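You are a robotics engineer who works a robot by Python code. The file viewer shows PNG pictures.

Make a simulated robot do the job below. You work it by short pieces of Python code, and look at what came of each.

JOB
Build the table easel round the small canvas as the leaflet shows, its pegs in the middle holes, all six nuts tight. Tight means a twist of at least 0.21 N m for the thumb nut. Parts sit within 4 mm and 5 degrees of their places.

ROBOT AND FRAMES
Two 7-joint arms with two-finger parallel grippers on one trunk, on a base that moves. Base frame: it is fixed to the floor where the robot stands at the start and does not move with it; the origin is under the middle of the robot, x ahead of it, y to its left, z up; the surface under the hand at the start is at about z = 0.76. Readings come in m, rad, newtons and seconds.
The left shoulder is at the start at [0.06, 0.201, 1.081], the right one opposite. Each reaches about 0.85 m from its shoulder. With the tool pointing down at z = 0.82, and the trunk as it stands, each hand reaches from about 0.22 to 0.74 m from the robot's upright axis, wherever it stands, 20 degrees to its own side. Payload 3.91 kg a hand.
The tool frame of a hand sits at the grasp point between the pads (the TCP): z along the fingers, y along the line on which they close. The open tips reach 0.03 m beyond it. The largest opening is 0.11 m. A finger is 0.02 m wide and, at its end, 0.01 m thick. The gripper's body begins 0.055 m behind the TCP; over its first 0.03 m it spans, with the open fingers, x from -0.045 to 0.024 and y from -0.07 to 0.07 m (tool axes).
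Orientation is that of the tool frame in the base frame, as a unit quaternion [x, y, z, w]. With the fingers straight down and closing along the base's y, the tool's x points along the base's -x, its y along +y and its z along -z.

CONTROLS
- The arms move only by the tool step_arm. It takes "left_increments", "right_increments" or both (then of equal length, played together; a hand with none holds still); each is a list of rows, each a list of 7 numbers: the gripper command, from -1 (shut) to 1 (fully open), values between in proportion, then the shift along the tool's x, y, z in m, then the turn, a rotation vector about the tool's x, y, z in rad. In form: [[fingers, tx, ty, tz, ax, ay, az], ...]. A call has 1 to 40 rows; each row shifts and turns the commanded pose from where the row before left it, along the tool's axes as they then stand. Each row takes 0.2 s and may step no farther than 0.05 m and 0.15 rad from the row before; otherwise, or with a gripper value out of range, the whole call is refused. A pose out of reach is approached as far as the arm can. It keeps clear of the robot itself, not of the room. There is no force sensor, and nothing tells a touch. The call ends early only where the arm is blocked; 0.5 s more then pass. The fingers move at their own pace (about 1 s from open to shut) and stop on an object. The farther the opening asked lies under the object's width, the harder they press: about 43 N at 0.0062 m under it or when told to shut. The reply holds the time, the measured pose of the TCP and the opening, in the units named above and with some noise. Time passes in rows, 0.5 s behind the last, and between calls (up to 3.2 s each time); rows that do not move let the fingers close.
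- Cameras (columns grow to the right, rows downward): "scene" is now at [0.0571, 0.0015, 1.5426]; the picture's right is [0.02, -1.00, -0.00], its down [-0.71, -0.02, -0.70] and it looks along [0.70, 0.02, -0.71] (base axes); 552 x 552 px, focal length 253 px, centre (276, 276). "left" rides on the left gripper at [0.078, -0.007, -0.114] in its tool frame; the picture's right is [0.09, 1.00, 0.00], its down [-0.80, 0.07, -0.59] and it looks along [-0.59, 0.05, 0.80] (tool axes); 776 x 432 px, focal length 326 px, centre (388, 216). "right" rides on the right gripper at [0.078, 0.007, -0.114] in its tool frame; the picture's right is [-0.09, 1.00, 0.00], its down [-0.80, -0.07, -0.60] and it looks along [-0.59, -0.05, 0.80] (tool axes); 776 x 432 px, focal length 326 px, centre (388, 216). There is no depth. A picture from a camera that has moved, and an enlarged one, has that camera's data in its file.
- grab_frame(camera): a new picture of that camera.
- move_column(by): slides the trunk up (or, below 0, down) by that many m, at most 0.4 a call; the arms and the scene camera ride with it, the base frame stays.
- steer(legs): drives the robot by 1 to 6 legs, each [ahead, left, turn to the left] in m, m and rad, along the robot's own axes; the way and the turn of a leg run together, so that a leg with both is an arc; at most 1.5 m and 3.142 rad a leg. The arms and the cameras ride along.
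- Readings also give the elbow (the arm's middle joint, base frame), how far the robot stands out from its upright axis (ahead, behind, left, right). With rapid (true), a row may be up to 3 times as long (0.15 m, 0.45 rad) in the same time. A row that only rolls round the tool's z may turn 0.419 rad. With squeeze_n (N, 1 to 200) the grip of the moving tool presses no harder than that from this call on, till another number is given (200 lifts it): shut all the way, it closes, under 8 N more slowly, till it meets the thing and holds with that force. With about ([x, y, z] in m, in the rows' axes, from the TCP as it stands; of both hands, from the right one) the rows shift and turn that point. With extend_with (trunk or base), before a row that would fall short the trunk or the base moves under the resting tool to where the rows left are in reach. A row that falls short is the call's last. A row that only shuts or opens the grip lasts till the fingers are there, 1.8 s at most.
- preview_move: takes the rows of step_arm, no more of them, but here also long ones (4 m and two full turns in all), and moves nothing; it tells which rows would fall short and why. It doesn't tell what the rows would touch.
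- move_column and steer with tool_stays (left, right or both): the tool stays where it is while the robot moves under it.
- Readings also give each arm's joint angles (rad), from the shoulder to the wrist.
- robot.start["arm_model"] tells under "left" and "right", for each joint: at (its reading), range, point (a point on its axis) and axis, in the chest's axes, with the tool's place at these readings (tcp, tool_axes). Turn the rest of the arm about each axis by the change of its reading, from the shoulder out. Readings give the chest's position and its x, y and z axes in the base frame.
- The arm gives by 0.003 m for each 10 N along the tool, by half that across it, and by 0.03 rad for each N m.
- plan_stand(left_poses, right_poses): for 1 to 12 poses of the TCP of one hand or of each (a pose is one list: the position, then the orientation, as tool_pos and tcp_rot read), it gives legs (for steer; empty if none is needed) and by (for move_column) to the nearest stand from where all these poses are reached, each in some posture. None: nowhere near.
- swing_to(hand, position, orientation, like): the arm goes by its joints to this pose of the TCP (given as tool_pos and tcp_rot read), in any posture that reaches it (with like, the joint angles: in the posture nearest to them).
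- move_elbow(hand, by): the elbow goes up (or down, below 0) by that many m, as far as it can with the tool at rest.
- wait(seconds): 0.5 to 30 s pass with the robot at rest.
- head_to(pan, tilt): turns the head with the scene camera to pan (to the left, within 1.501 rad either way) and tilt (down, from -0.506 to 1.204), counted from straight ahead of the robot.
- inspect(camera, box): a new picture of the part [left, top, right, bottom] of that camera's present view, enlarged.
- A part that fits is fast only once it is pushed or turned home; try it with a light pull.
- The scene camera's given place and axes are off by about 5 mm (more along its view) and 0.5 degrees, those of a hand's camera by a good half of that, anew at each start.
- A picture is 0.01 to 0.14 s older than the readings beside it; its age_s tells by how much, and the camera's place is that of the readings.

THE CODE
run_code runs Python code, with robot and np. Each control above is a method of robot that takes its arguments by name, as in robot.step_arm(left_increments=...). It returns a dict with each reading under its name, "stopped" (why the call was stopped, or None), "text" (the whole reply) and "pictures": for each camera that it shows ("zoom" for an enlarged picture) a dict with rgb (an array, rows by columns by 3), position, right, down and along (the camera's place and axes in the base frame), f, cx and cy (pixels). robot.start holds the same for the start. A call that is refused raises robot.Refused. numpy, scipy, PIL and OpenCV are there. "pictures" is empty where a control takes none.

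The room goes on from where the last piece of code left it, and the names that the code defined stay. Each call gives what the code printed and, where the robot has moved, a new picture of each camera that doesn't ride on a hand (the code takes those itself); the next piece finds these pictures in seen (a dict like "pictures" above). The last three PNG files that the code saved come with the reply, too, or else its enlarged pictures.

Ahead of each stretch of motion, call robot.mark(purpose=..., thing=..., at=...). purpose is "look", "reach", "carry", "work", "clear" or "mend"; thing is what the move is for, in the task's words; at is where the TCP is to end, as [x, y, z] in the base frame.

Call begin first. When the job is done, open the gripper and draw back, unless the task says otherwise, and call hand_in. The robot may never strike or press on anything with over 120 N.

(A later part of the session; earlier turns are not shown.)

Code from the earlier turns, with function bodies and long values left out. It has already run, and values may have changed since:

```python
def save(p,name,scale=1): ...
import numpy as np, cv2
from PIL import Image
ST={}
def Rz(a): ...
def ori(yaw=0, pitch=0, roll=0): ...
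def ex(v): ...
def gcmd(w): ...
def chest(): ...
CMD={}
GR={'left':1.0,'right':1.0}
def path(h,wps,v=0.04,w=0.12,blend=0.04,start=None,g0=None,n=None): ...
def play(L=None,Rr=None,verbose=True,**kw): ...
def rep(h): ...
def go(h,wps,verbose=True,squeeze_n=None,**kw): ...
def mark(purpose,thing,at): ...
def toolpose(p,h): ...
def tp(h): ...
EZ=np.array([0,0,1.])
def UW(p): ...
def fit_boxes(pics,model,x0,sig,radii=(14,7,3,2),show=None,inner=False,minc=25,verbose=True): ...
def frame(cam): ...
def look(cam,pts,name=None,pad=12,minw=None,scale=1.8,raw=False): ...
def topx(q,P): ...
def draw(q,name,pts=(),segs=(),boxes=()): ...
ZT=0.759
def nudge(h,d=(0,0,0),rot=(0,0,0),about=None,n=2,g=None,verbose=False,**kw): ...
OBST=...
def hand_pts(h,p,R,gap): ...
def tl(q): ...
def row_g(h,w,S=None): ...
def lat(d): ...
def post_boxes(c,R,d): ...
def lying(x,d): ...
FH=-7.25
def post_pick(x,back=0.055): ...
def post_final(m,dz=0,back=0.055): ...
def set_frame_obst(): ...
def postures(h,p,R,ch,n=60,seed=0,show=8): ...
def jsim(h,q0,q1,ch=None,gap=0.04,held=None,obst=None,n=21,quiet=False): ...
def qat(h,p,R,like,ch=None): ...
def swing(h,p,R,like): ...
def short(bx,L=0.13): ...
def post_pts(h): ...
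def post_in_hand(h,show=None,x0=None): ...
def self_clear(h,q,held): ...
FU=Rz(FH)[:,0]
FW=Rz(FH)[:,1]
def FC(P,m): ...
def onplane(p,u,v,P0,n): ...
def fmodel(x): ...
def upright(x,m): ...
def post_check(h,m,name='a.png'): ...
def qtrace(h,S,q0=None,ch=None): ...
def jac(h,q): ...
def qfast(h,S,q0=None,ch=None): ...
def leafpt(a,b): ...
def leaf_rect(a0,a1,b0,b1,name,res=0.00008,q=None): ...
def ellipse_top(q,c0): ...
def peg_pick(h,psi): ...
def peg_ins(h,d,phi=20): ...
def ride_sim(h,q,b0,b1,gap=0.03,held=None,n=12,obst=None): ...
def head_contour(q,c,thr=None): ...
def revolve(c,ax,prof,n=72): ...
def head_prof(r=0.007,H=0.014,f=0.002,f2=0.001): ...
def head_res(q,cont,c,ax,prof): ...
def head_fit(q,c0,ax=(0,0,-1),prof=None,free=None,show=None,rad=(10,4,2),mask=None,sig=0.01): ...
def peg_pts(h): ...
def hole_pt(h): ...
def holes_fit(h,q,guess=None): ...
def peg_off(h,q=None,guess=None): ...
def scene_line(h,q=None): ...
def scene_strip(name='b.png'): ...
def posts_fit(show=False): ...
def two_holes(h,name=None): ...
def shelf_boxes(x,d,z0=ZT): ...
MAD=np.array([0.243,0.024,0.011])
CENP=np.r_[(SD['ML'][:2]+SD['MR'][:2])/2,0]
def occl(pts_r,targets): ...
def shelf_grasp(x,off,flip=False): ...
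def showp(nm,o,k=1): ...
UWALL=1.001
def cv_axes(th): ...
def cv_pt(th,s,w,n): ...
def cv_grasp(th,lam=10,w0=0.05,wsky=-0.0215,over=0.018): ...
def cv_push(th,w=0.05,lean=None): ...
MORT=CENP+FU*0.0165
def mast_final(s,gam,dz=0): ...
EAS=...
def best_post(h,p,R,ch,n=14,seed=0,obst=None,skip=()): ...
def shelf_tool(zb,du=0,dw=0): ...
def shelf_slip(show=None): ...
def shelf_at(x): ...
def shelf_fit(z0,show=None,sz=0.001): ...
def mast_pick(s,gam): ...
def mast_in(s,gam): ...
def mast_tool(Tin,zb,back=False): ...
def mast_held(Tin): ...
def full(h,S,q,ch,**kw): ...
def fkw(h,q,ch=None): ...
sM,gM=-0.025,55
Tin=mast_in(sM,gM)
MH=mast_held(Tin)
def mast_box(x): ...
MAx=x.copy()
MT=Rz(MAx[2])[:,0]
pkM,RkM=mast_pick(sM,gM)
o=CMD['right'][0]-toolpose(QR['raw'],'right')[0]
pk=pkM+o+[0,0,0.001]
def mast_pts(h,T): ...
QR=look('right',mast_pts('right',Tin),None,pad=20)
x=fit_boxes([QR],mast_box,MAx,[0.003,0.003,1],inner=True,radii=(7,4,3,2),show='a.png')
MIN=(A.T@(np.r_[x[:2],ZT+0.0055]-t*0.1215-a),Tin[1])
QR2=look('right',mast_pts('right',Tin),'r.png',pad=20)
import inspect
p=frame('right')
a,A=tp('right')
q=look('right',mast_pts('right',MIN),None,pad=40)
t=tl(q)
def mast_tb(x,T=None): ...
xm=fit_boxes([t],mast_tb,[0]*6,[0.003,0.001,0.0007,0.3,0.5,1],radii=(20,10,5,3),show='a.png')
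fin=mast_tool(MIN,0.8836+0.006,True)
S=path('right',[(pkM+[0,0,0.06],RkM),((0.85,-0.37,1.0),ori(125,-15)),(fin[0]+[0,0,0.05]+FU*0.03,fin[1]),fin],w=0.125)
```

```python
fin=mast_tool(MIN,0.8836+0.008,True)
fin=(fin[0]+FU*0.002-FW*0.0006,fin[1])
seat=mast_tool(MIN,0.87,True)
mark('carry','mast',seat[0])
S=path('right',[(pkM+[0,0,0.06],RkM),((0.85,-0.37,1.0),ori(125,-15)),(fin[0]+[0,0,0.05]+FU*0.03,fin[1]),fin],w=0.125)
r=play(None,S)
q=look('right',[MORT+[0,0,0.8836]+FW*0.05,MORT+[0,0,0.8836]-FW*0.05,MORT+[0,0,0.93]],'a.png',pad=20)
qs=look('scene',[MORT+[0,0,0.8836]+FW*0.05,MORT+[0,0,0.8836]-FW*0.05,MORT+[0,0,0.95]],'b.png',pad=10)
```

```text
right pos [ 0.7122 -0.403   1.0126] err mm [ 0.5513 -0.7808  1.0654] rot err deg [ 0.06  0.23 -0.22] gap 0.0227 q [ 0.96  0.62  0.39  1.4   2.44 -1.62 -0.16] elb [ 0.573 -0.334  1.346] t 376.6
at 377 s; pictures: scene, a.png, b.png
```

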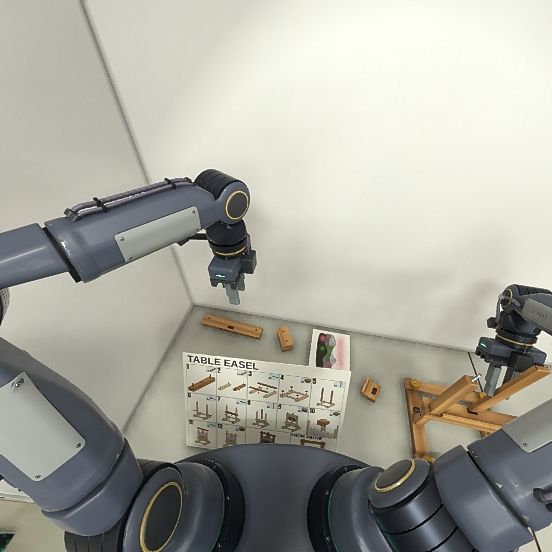

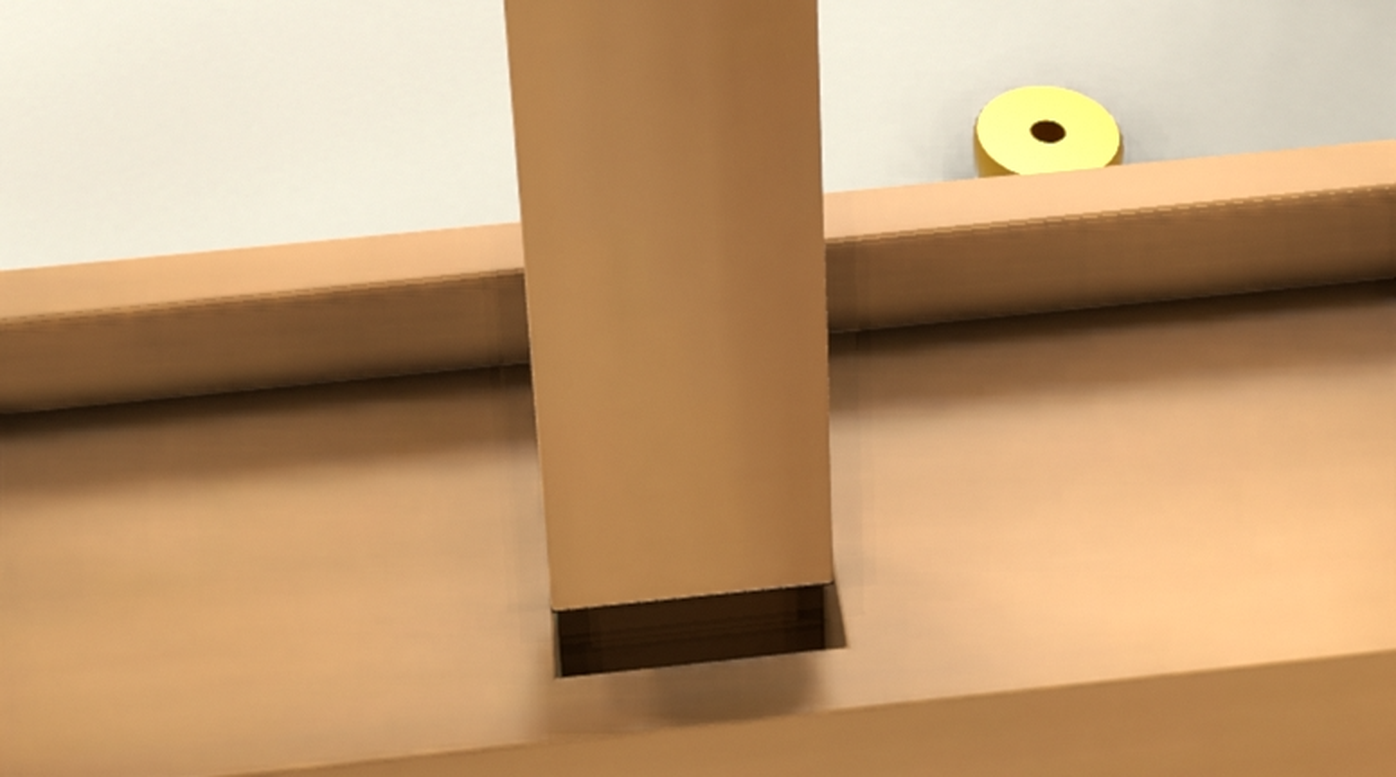

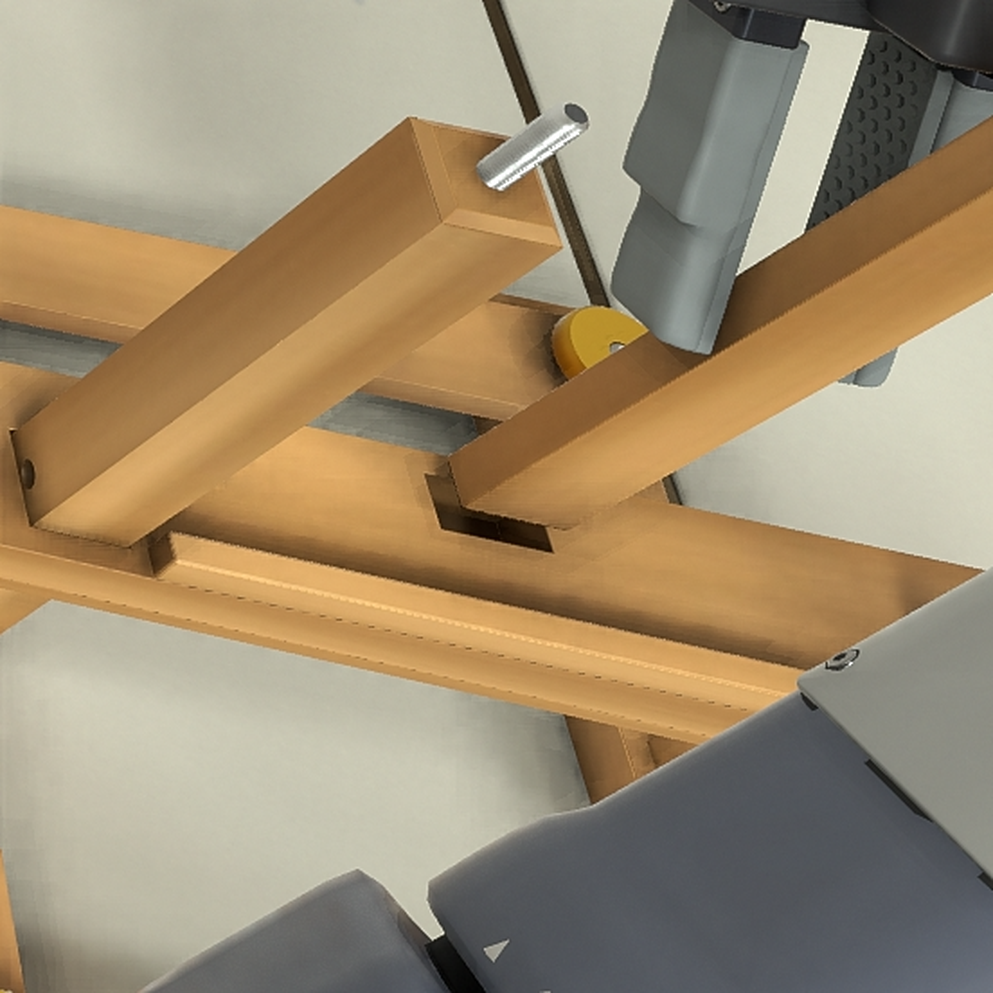

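```python
from scipy.optimize import least_squares
def P_(c,du,dw,dz=0): return c+FU*du+FW*dw+EZ*dz
# hand camera looks from behind (toward -u): picture right = +w
obs_h_m=[((556,678),(0.0063,-0.0125)),((847,646),(0.0063,0.0125))]
obs_h_a=[((553,610),(0.0055,-0.012)),((833,582),(0.0055,0.012))]
obs_s_m=[((424,474),(0.0063,0.0125)),((440,530),(-0.0063,0.0125)),((553,553),(-0.0063,-0.0125))]
obs_s_a=[((448,462),(0.0055,0.012)),((463,508),(-0.0055,0.012)),((573,528),(-0.0055,-0.012))]
def res(x):
    mh=MORT+[0,0,0.8836]+x[:3];ms=MORT+[0,0,0.8836]+x[3:6];d=P_(np.zeros(3),*x[6:9]);r=[]
    for qq,c,om,oa in((q,mh,obs_h_m,obs_h_a),(qs,ms,obs_s_m,obs_s_a)):
        for uv,o in om: r+=list(np.ravel(topx(qq,P_(c,*o)))-uv)
        for uv,o in oa: r+=list(np.ravel(topx(qq,P_(c+d,*o)))-uv)
    a,A=tp('right');e=a+A@(MIN[0]+MIN[1]@xm[:3])+[0,0,0.002]
    r+=list((mh+d-e)/0.0003);r+=list(x[3:6]/0.003)
    return np.array(r)
s=least_squares(res,np.r_[np.zeros(8),0.01]);print((s.x*1000).round(2),res(s.x).round(1))
```

```text
[ 1.17 -1.16 -0.63  0.    0.    0.    1.31 -1.    9.37] [ 3.9  3.   2.1  4.  -5.5 -6.7 -2.6 -8.4  1.8  1.9  1.4  0.   0.1  1.2  4.3  0.6  3.3  2.   1.6  5.3  1.9 -1.9 -1.   0.   0.   0. ]
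at 377 s; pictures: none, as the robot has not moved
```

```python
def res(x):
    mh=MORT+[0,0,0.8836]+x[:3];ms=MORT+[0,0,0.8836]+x[3:6];d=P_(np.zeros(3),*x[6:9]);r=[]
    for qq,c,om,oa in((q,mh,obs_h_m,obs_h_a),(qs,ms,obs_s_m,obs_s_a)):
        for uv,o in om: r+=list(np.ravel(topx(qq,P_(c,*o)))-uv)
        for uv,o in oa: r+=list(np.ravel(topx(qq,P_(c+d,*o)))-uv)
    a,A=tp('right');e=a+A@(MIN[0]+MIN[1]@xm[:3])
    r+=list((mh+d-e)/0.001);r+=list(x[3:6]/0.003)
    return np.array(r)
s=least_squares(res,np.r_[np.zeros(8),0.01]+1e-4,x_scale=0.001,diff_step=None);print((s.x*1000).round(2),res(s.x).round(1))
q1=look('right',[MORT+[0,0,0.8836]+FW*0.02,MORT+[0,0,0.8836]-FW*0.02,MORT+[0,0,0.9]],'a.png',pad=5)
q2=look('scene',[MORT+[0,0,0.8836]+FW*0.02,MORT+[0,0,0.8836]-FW*0.02,MORT+[0,0,0.9]],'b.png',pad=3)
```

```text
[ 0.88 -0.87 -1.47  0.03  0.03  0.03  1.   -0.76  8.53] [ 7.3  6.7  4.6  7.7  1.3  1.3  2.4 -0.3  1.7  1.7  1.2 -0.2  0.   1.   1.7  2.6  0.6  4.1 -1.2  7.3 -0.   0.   0.   0.   0.   0. ]
at 377 s; pictures: a.png, b.png
```

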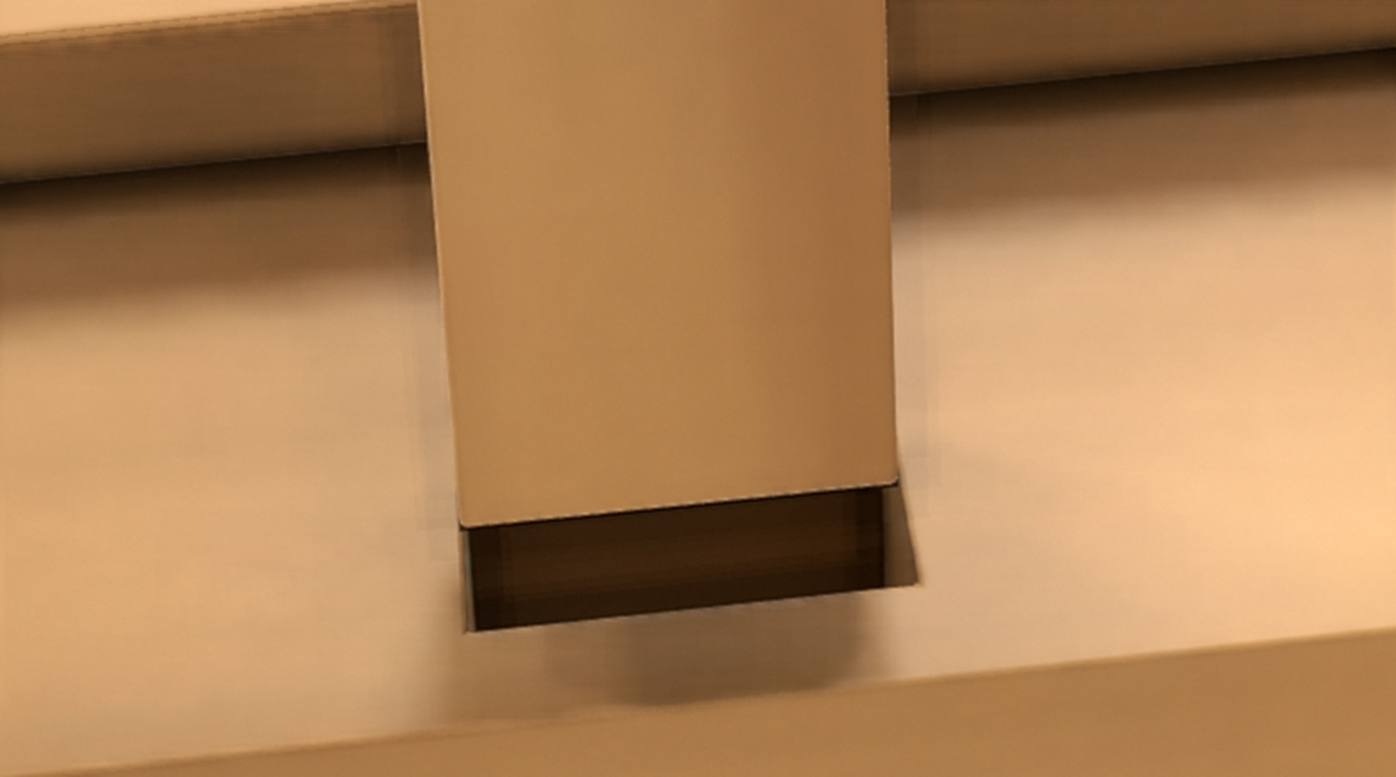

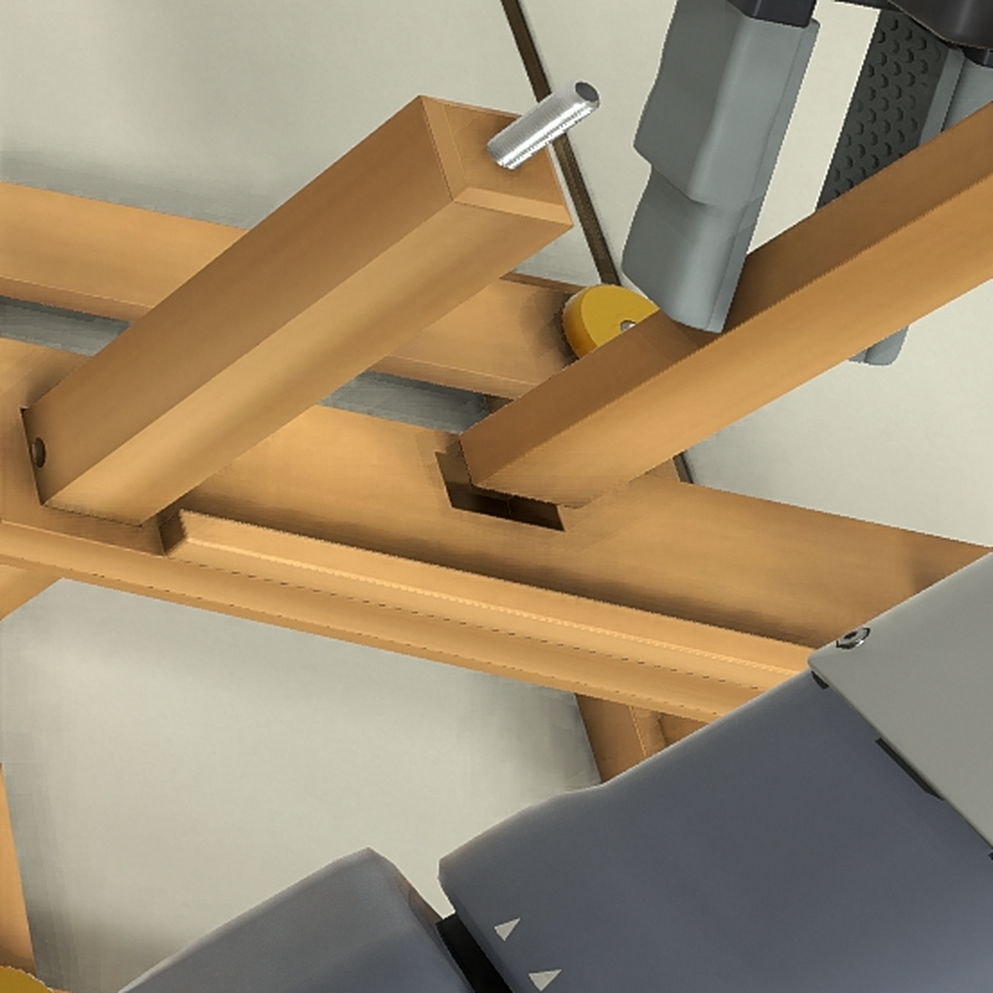

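```python
def gn(f,x0,h,it=8):
    x=np.array(x0,float);h=np.ones(len(x))*h
    for i in range(it):
        r=f(x);J=np.array([(f(x+np.eye(len(x))[k]*h[k])-f(x-np.eye(len(x))[k]*h[k]))/(2*h[k]) for k in range(len(x))]).T
        x=x-np.linalg.lstsq(J,r,rcond=None)[0]
    gn.sd=np.sqrt(np.diag(np.linalg.pinv(J.T@J)));return x
x=gn(res,np.r_[np.zeros(8),0.01],0.001);print((x*1000).round(2),res(x).round(1),(gn.sd*1000).round(2))
print(topx(q,MORT+[0,0,0.8836]))
```

```text
[ 0.36 -1.21 -1.18 -0.17  0.69  1.13  1.8  -0.58  8.73] [ 2.2 -0.3 -1.   0.9 -1.5  0.6  0.3 -1.1  1.7  0.9  1.2 -1.   0.1  0.2  0.3 -2.1 -0.8 -0.7 -2.5  2.6  0.3 -0.2  0.5 -0.1  0.2  0.4] [0.4  0.09 0.49 0.77 1.44 2.1  0.14 0.08 0.17]
[707.3 582.7]
at 377 s; pictures: none, as the robot has not moved
```

```python
nudge('right',-FU*0.0018+FW*0.0006-EZ*0.0065,n=2)
rep('right')
q=look('right',[MORT+[0,0,0.8836]+FW*0.02,MORT+[0,0,0.8836]-FW*0.02,MORT+[0,0,0.9]],'a.png',pad=5)
qs=look('scene',[MORT+[0,0,0.8836]+FW*0.02,MORT+[0,0,0.8836]-FW*0.02,MORT+[0,0,0.9]],None,pad=3)
im=Image.fromarray(np.asarray(qs['rgb']).astype(np.uint8));print(im.size,qs['sc'])
im.crop((210,210,350,330)).resize((1120,960),Image.LANCZOS).save('b.png')
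```

```text
right pos [ 0.7113 -0.4019  1.0055] err mm [ 1.3612 -0.5032  0.4654] rot err deg [ 0.06  0.23 -0.22] gap 0.0227 q [ 0.96  0.63  0.39  1.41  2.44 -1.6  -0.15] elb [ 0.574 -0.338  1.346] t 377.3
(552, 552) 1.8
at 377 s; pictures: scene, a.png, b.png
```

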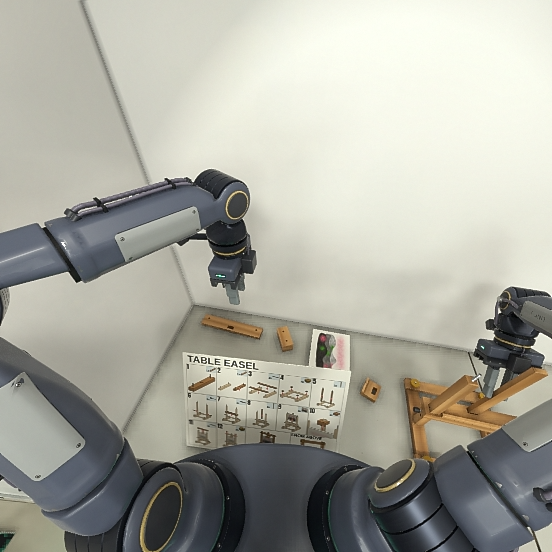

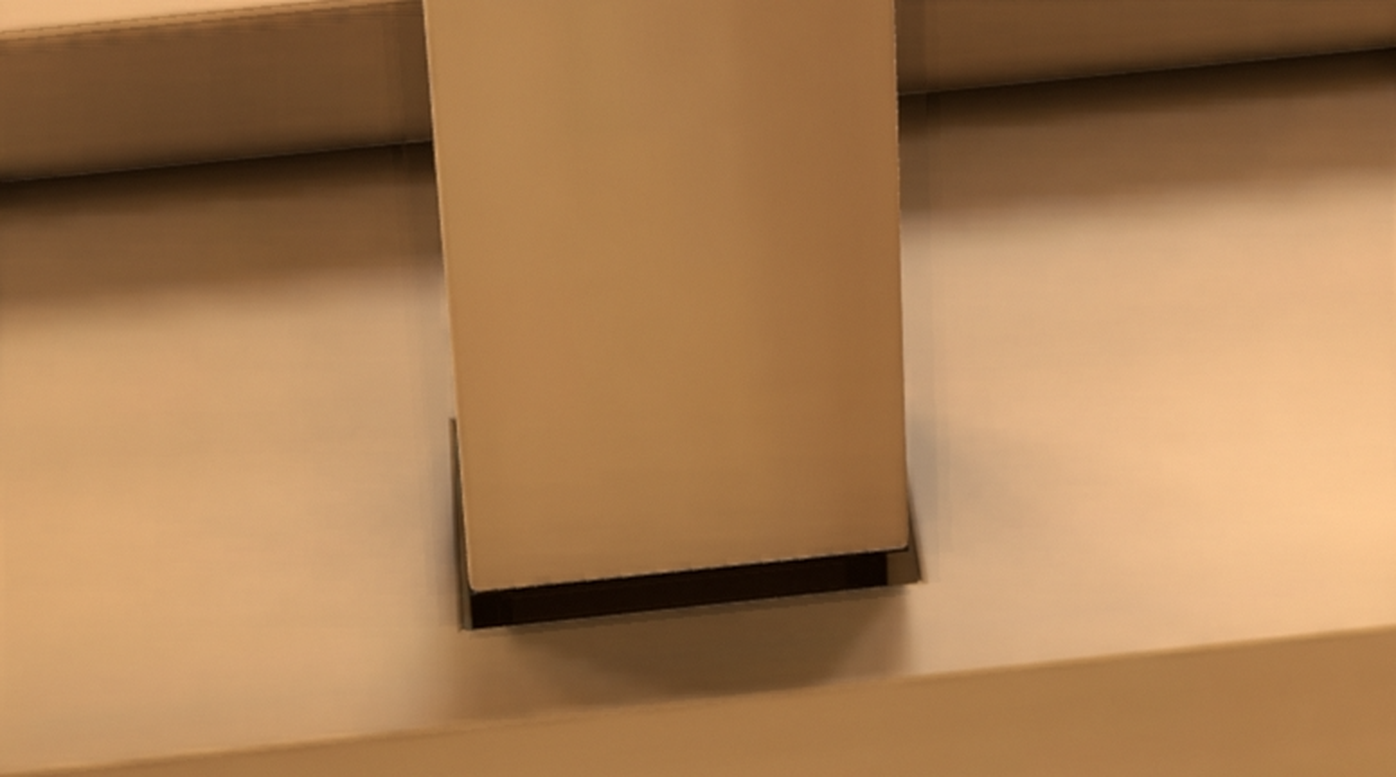

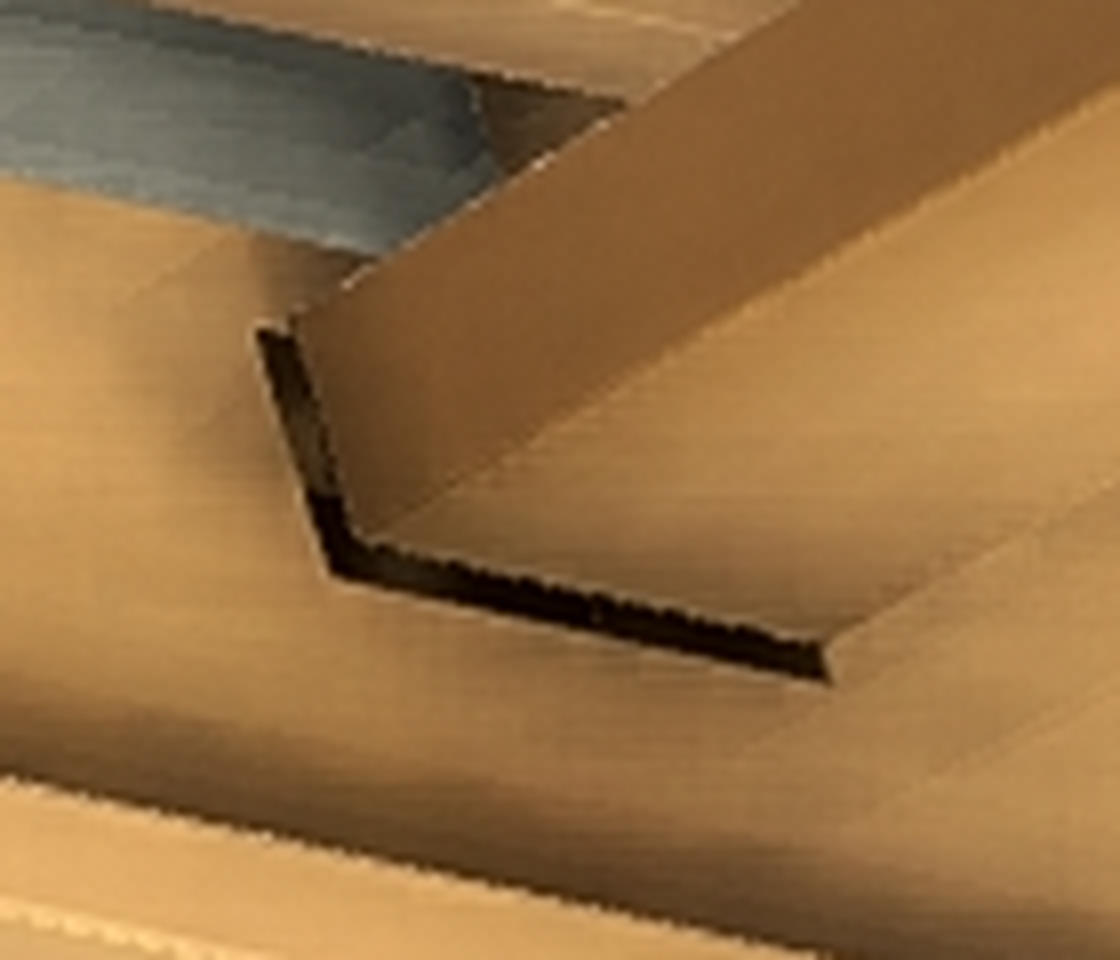

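```python
cs=lambda u,v:((210+u/8)*1.8,(210+v/8)*1.8)
obs_h_m=[((461,629),(0.0063,-0.0125)),((921,581),(0.0063,0.0125)),((450,419),(-0.0063,-0.0125))]
obs_h_a=[((469,589),(0.0055,-0.012)),((908,546),(0.0055,0.012))]
obs_s_m=[(cs(253,327),(0.0063,0.0125)),(cs(330,575),(-0.0063,0.0125)),(cs(835,686),(-0.0063,-0.0125))]
obs_s_a=[(cs(290,315),(0.0055,0.012)),(cs(360,540),(-0.0055,0.012)),(cs(838,643),(-0.0055,-0.012))]
x=gn(res,np.r_[np.zeros(8),0.002],0.001);print((x*1000).round(2),res(x).round(1),(gn.sd*1000).round(2))
```

```text
[ 1.76 -1.48  1.55 -1.07  2.65  4.46  0.46 -0.    1.91] [-1.5 -5.   0.1 -5.3  1.9 11.2 -2.5  1.5  2.2 -1.7  2.2  0.6  0.4 -0.8 -0.8 -1.6  0.6  2.6 -1.4 -0.5 -1.  -0.4  2.1 -0.6  2.7 -0.4  0.9  1.5] [0.26 0.05 0.3  0.73 1.38 2.03 0.13 0.05 0.16]
at 377 s; pictures: none, as the robot has not moved
```

```python
z0=tp('right')[0][2]
S=path('right',[(CMD['right'][0]-FU*0.0004-EZ*0.004,),(CMD['right'][0]-FU*0.0004-EZ*0.0145,)],blend=0.001,n=5)
r=play(None,S)
print('down',(z0-tp('right')[0][2])*1000)
q=look('right',[MORT+[0,0,0.8836]+FW*0.05,MORT+[0,0,0.8836]-FW*0.05,MORT+[0,0,1.0]],'a.png',pad=15)
qs=look('scene',[MORT+[0,0,0.8836]+FW*0.02,MORT+[0,0,0.8836]-FW*0.02,MORT+[0,0,1.12]],'b.png',pad=3)
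```

```text
right pos [ 0.7095 -0.4025  0.9907] err mm [-0.042  -1.1537  0.1654] rot err deg [ 0.06  0.23 -0.22] gap 0.0227 q [ 0.96  0.65  0.38  1.41  2.43 -1.57 -0.14] elb [ 0.58  -0.341  1.335] t 378.8
down 14.735652583316217
at 379 s; pictures: scene, a.png, b.png
```

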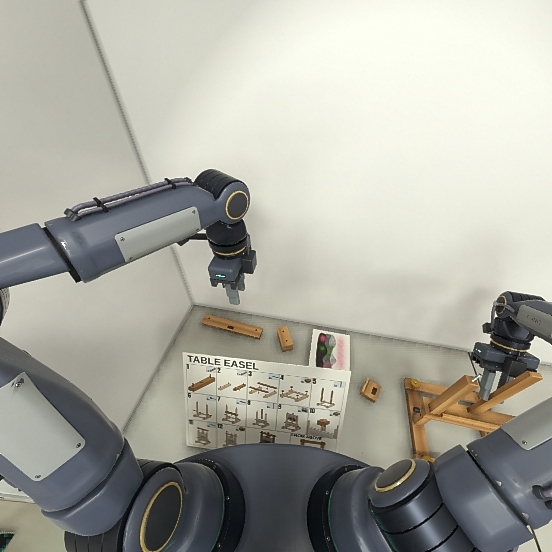

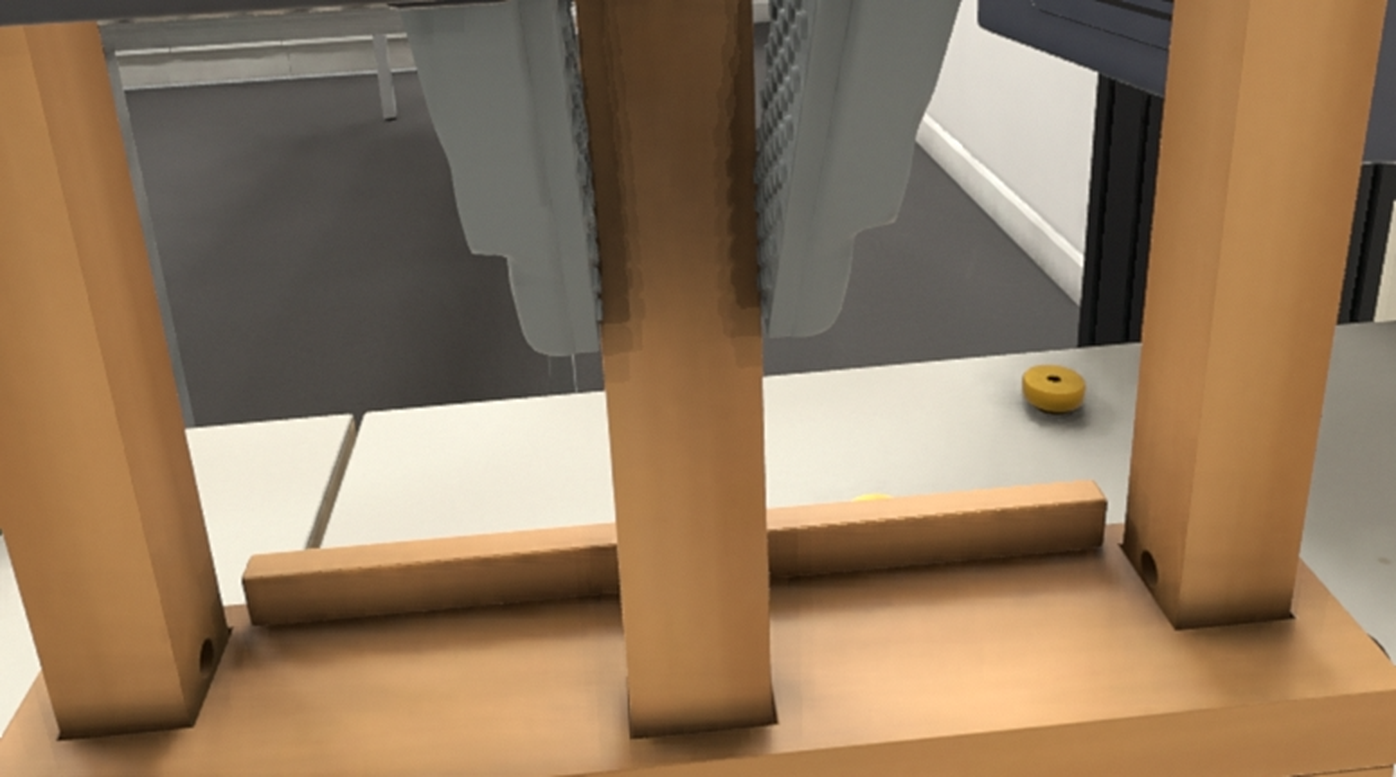

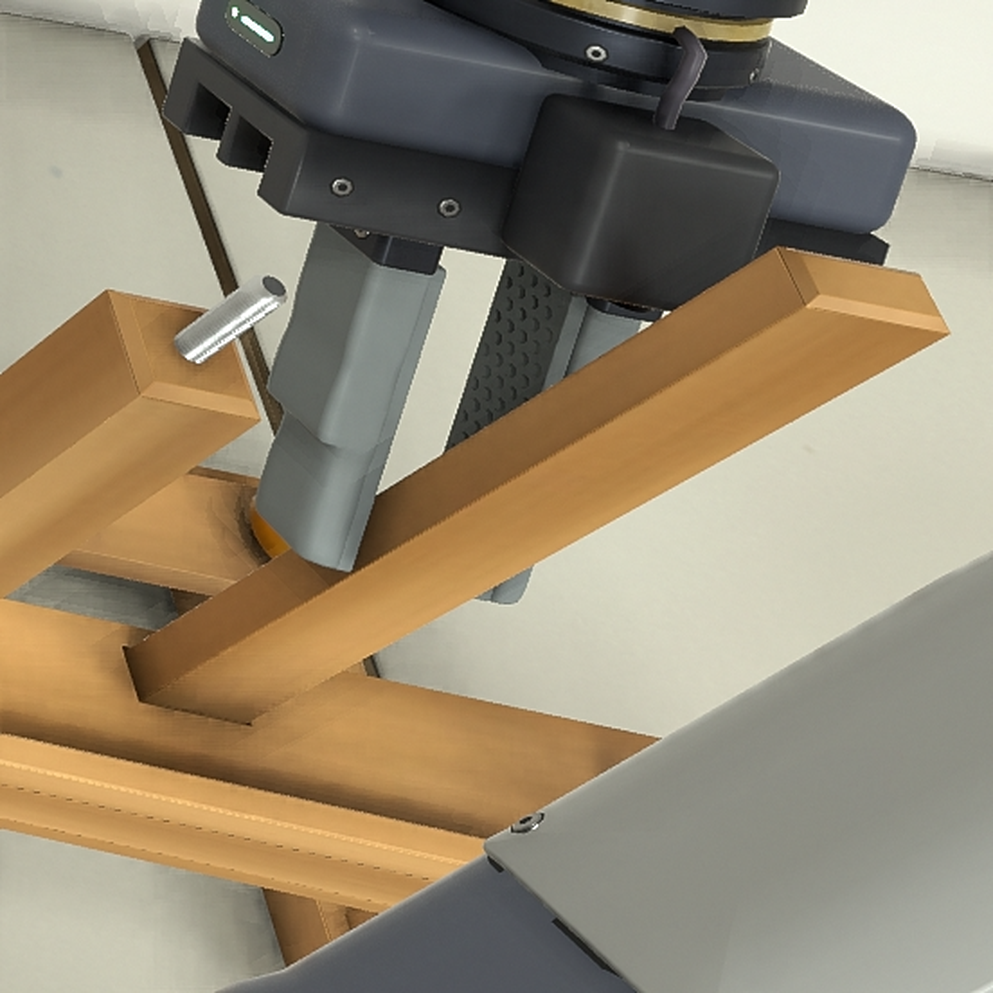

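```python
def avgp(h,n=1): return tp(h)[0]
z1=tp('right')[0][2];c1=CMD['right'][0][2]
nudge('right',-EZ*0.0035,n=2);rep('right')
print('went',(z1-tp('right')[0][2])*1000)
q2=look('right',[MORT+[0,0,0.8836]+FW*0.05,MORT+[0,0,0.8836]-FW*0.05,MORT+[0,0,1.0]],'a.png',pad=15)
qs2=look('scene',[MORT+[0,0,0.8836]+FW*0.02,MORT+[0,0,0.8836]-FW*0.02,MORT+[0,0,1.12]],'b.png',pad=3)
```

```text
right pos [ 0.7091 -0.4023  0.9873] err mm [-0.442  -0.9537  0.2654] rot err deg [ 0.06  0.23 -0.22] gap 0.0227 q [ 0.96  0.66  0.38  1.42  2.43 -1.57 -0.14] elb [ 0.58  -0.342  1.338] t 379.6
went 2.4927727003947187
at 380 s; pictures: scene, a.png, b.png
```

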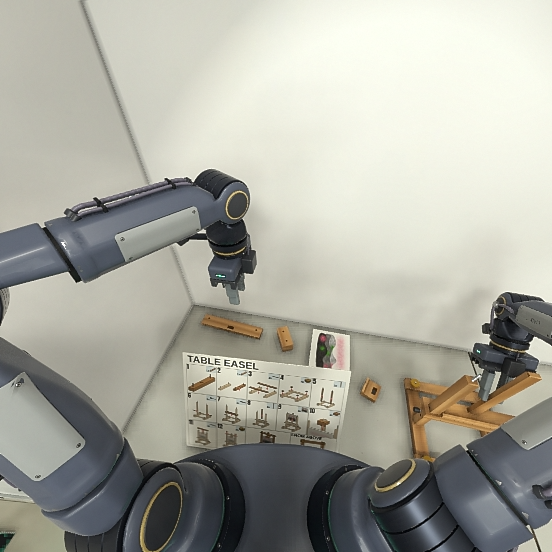

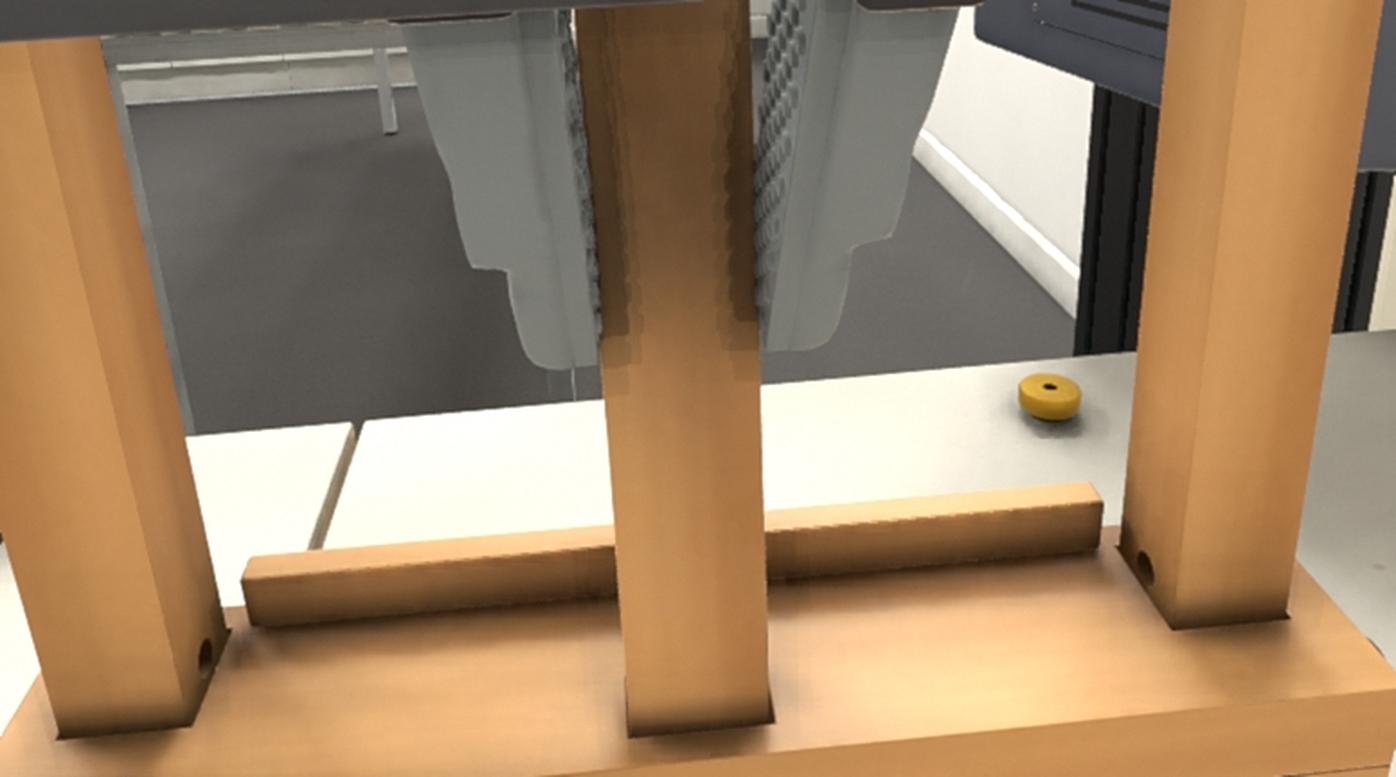

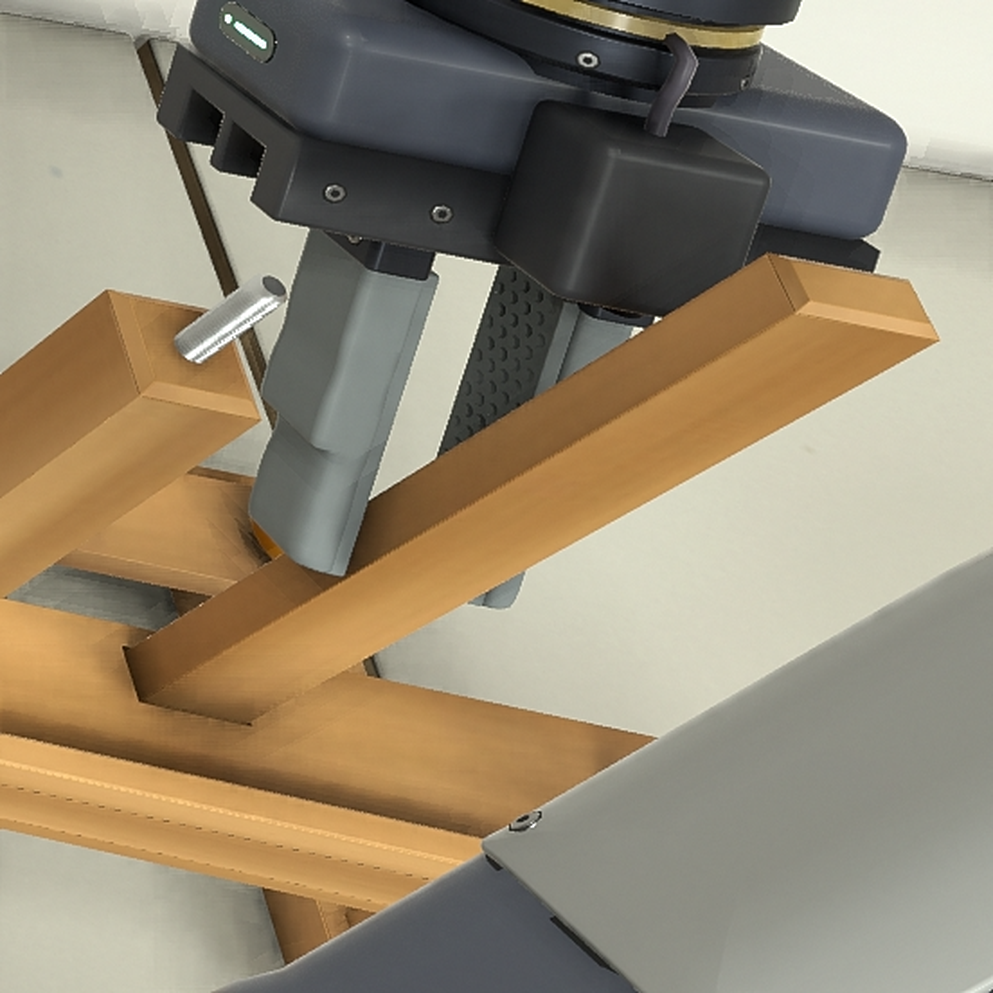

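```python
def crop(q,box,name,k=8):
    Image.fromarray(np.asarray(q['rgb']).astype(np.uint8)).crop(box).resize((int((box[2]-box[0])*k),int((box[3]-box[1])*k)),Image.LANCZOS).save(name)
nudge('right',-EZ*0.0035,n=2);rep('right')
qs3=look('scene',[MORT+[0,0,0.8836]+FW*0.02,MORT+[0,0,0.8836]-FW*0.02,MORT+[0,0,1.12]],'b.png',pad=3)
```

```text
right pos [ 0.7093 -0.4022  0.987 ] err mm [-0.242  -0.8537  3.4654] rot err deg [ 0.08  0.45 -0.22] gap 0.0227 q [ 0.96  0.66  0.38  1.41  2.43 -1.57 -0.14] elb [ 0.582 -0.341  1.337] t 380.1
at 380 s; pictures: scene, b.png
```

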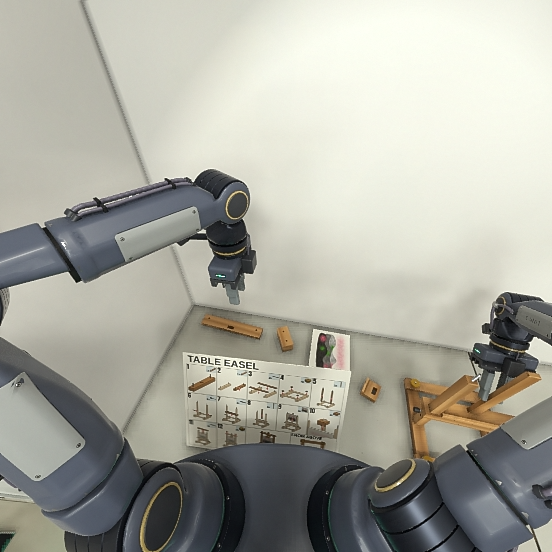

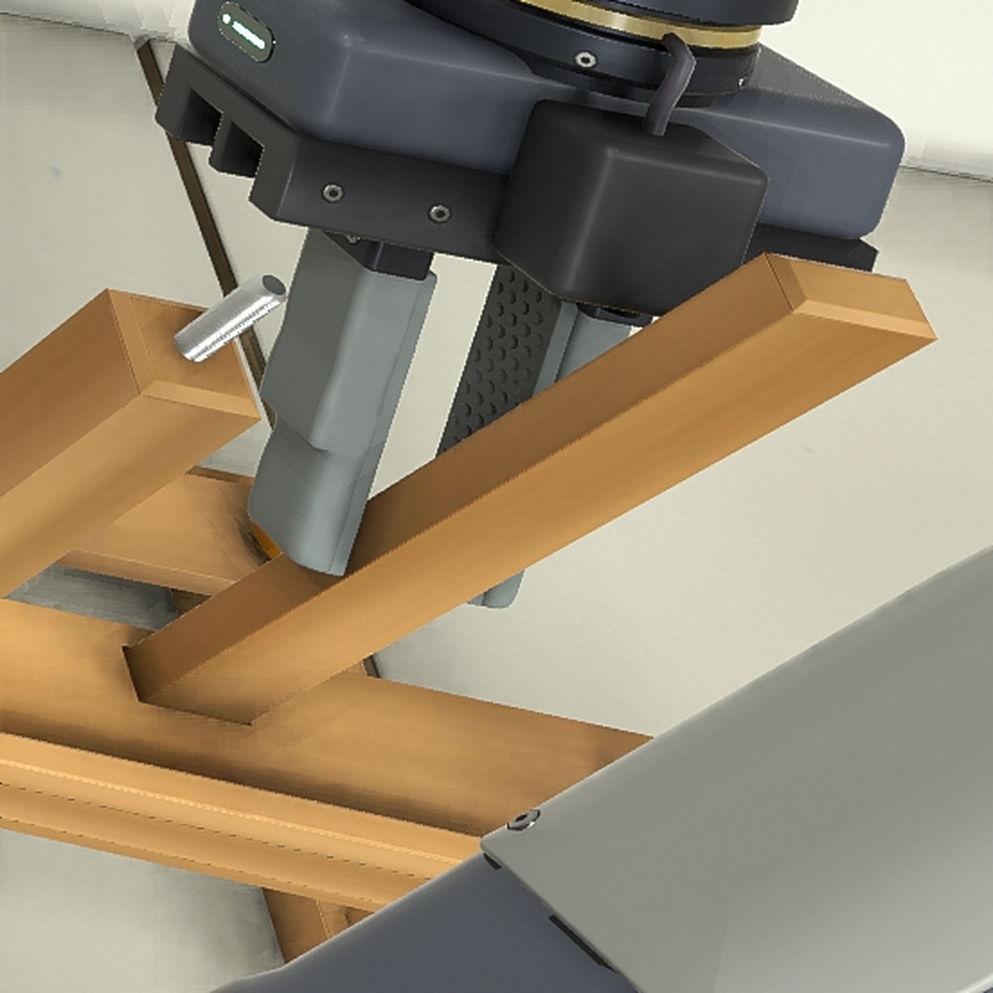

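```python
print(EAS['mast']);print(OBST['canvas'],OBST['postL'],OBST['postR'],OBST['leaflet'],OBST['prop'],OBST['holder'],OBST['wallB'],UWALL,sep='\n')
a,A=tp('right');e=a+A@MIN[0];print('mast end',e,'top',e[2]+0.243)
p=CMD['right'][0];R=CMD['right'][1];print(p)
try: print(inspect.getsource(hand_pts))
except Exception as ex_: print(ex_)
X,r=hand_pts('right',np.zeros(3),np.eye(3),0.03);print(np.c_[X,r].round(3))
```

```text
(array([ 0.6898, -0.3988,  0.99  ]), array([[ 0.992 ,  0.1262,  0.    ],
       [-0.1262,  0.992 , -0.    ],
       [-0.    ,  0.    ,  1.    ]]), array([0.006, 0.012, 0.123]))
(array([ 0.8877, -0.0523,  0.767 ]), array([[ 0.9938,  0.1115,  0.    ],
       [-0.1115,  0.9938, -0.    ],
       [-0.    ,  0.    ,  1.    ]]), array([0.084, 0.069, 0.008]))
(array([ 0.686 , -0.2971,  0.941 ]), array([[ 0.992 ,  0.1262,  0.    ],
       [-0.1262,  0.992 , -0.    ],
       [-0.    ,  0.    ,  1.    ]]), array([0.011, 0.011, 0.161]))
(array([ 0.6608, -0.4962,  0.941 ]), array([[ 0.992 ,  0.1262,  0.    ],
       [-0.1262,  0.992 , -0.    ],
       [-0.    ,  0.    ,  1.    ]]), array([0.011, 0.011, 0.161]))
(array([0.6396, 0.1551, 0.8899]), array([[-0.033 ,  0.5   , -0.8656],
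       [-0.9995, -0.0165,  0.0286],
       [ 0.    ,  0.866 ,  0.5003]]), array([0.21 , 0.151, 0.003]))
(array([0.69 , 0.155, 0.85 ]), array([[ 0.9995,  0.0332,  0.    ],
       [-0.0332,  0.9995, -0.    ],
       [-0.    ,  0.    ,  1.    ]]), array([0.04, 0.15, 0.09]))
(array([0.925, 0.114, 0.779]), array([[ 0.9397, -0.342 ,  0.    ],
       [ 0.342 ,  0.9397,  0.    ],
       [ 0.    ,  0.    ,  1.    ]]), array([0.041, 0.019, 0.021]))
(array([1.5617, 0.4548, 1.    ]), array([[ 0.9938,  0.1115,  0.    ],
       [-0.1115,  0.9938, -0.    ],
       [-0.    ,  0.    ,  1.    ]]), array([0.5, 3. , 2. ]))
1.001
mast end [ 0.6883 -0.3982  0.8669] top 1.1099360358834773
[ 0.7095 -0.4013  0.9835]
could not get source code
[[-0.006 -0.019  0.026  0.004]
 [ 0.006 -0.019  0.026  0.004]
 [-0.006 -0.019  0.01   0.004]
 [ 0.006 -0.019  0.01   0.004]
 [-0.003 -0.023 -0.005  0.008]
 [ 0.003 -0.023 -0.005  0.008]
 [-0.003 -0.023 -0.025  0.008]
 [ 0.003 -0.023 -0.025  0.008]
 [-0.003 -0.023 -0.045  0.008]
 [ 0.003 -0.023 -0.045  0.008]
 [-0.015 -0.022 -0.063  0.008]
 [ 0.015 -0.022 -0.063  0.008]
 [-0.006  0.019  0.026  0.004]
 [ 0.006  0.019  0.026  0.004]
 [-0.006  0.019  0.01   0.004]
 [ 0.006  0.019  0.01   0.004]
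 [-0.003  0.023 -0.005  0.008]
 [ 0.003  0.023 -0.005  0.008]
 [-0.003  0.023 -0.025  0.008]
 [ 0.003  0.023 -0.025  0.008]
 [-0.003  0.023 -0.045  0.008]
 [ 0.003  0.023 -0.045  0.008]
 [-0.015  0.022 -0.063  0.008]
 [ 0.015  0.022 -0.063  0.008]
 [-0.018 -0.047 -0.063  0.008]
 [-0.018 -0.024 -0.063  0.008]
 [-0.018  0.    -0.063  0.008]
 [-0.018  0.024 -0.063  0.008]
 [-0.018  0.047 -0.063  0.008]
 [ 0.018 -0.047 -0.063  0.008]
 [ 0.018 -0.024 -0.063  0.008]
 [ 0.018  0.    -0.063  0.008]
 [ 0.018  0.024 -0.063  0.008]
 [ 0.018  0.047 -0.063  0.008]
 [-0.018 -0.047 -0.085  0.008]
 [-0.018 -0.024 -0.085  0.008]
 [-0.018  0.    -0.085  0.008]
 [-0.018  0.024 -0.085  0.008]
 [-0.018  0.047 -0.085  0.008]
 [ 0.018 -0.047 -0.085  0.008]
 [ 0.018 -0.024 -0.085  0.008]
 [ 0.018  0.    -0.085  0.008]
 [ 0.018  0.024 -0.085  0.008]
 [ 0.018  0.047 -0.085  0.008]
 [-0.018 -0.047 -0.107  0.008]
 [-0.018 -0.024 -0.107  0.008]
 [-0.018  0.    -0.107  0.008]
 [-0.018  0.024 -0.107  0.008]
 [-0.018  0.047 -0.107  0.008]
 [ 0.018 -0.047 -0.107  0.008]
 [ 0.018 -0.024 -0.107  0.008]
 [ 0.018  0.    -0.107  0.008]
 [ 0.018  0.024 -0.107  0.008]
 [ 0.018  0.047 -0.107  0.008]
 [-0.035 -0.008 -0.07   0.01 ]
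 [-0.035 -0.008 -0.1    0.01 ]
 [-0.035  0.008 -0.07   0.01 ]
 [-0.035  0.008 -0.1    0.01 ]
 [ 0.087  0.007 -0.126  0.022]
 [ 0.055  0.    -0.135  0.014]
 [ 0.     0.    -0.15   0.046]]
at 380 s; pictures: none, as the robot has not moved
```

```python
OBST['mast']=(np.array([0.6905,-0.3994,0.988]),Rz(FH),np.array([0.0055,0.012,0.122]))
ch=chest();qR=np.array(ST['right_joint angles']);qL=np.array(ST['left_joint angles'])
p,R=CMD['right'];p0=p+[0,0,0.003]
ret=p0-R[:,2]*0.06+EZ*0.02
S=path('right',[(p0-R[:,2]*0.03,R,gcmd(0.045)),(ret+EZ*0.03+FU*0.02,R,gcmd(0.045))],start=(p0,R))
q1=full('right',S,qR,ch,gap=0.045)
gp,gR=cv_grasp(55,20,0.036)
print('grasp',gp,UW(gp),gR)
for back in(0.04,0.06,0.08):
    pre=gp-gR[:,2]*back
    qg=qat('right',pre,gR,[0.31,1.31,-0.58,1.25,1.47,1.57,-0.19],ch);print(back,qg.round(2))
    jsim('right',q1,qg,ch,gap=0.045)
    print([ (fkw('right',q1*(1-t)+qg*t,ch)[0]).round(2) for t in np.linspace(0,1,7)])
o=best_post('right',gp,gR,ch,n=40,skip=('canvas',));showp('g',o,8)
```

```text
right n 5 ik err 0.0 q end [ 0.84  0.65  0.41  1.12  2.45 -1.87 -0.21] min margin [1.3  1.4  2.16 1.08 0.41 0.13 2.79] elb [ 0.598 -0.325  1.345] | near: {'arm-wallB': (27, 4), 'hand-wallB': (32, 4), 'hand-mast': (10, 0)}
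      alt end [ 0.84  0.65  0.41  1.12  2.45 -1.87 -0.21] max dq [0.04 0.01 0.01 0.1  0.01 0.1  0.02]
grasp [ 0.9139 -0.1355  0.8652] [ 0.9233 -0.0328  0.8652] [[-0.4975  0.814   0.2997]
 [ 0.4    -0.0913  0.912 ]
 [ 0.7698  0.5736 -0.2802]]
0.04 [ 0.38  1.24 -0.62  1.31  1.45  1.62 -0.24]
right swing mid [ 0.998 -0.464  0.899] zmin 0.858 | near: {'arm-wallB': (17, 5), 'arm-postL': (29, 19), 'arm-mast': (58, 12), 'hand-wallB': (-107, 13), 'hand-mast': (47, 0)}
[array([ 0.76, -0.41,  1.09]), array([ 0.84, -0.47,  0.99]), array([ 0.92, -0.5 ,  0.93]), array([ 1.  , -0.46,  0.9 ]), array([ 1.03, -0.37,  0.87]), array([ 0.99, -0.26,  0.86]), array([ 0.9 , -0.17,  0.88])]
0.06 [ 0.41  1.23 -0.63  1.3   1.43  1.66 -0.23]
right swing mid [ 0.995 -0.477  0.904] zmin 0.863 | near: {'arm-wallB': (19, 5), 'arm-postL': (25, 20), 'arm-mast': (52, 13), 'hand-wallB': (-105, 13), 'hand-mast': (47, 0)}
[array([ 0.76, -0.41,  1.09]), array([ 0.84, -0.47,  0.99]), array([ 0.92, -0.51,  0.94]), array([ 1.  , -0.48,  0.9 ]), array([ 1.03, -0.38,  0.88]), array([ 0.99, -0.27,  0.86]), array([ 0.9 , -0.19,  0.88])]
0.08 [ 0.44  1.22 -0.65  1.28  1.41  1.69 -0.22]
right swing mid [ 0.992 -0.49   0.91 ] zmin 0.868 | near: {'arm-wallB': (21, 4), 'arm-postL': (20, 20), 'arm-mast': (45, 14), 'hand-wallB': (-103, 13), 'hand-mast': (47, 0)}
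[array([ 0.76, -0.41,  1.09]), array([ 0.83, -0.48,  0.99]), array([ 0.92, -0.52,  0.94]), array([ 0.99, -0.49,  0.91]), array([ 1.02, -0.4 ,  0.88]), array([ 0.98, -0.29,  0.87]), array([ 0.89, -0.21,  0.89])]
   g 0.99 [ 0.3   1.29 -0.63  1.33  1.53  1.59 -0.24] elb [ 0.76 -0.2   1.2 ] postL 49 mg 0.42
   g 0.67 [ 0.39  1.24 -0.47  1.33  1.4   1.48 -0.23] elb [ 0.75 -0.23  1.2 ] postL 33 mg 0.52
   g 0.66 [ 0.39  1.24 -0.46  1.33  1.4   1.48 -0.23] elb [ 0.75 -0.23  1.2 ] postL 33 mg 0.53
   g 0.47 [ 0.45  1.21 -0.37  1.33  1.32  1.42 -0.22] elb [ 0.74 -0.25  1.21] postL 24 mg 0.59
   g 0.38 [ 0.48  1.2  -0.31  1.33  1.28  1.39 -0.21] elb [ 0.74 -0.26  1.21] postL 19 mg 0.62
   g 0.26 [ 0.24  1.34 -0.76  1.33 -1.5  -1.68  2.9 ] elb [ 0.77 -0.18  1.19] postL 63 mg 0.1
   g 0.23 [ 0.39  1.24 -0.47  1.33 -1.74 -1.48  2.91] elb [ 0.75 -0.23  1.2 ] postL 33 mg 0.09
   g 0.2 [ 0.55  1.19 -0.19  1.33  1.19  1.32 -0.19] elb [ 0.73 -0.28  1.21] postL 10 mg 0.69
at 380 s; pictures: none, as the robot has not moved
```

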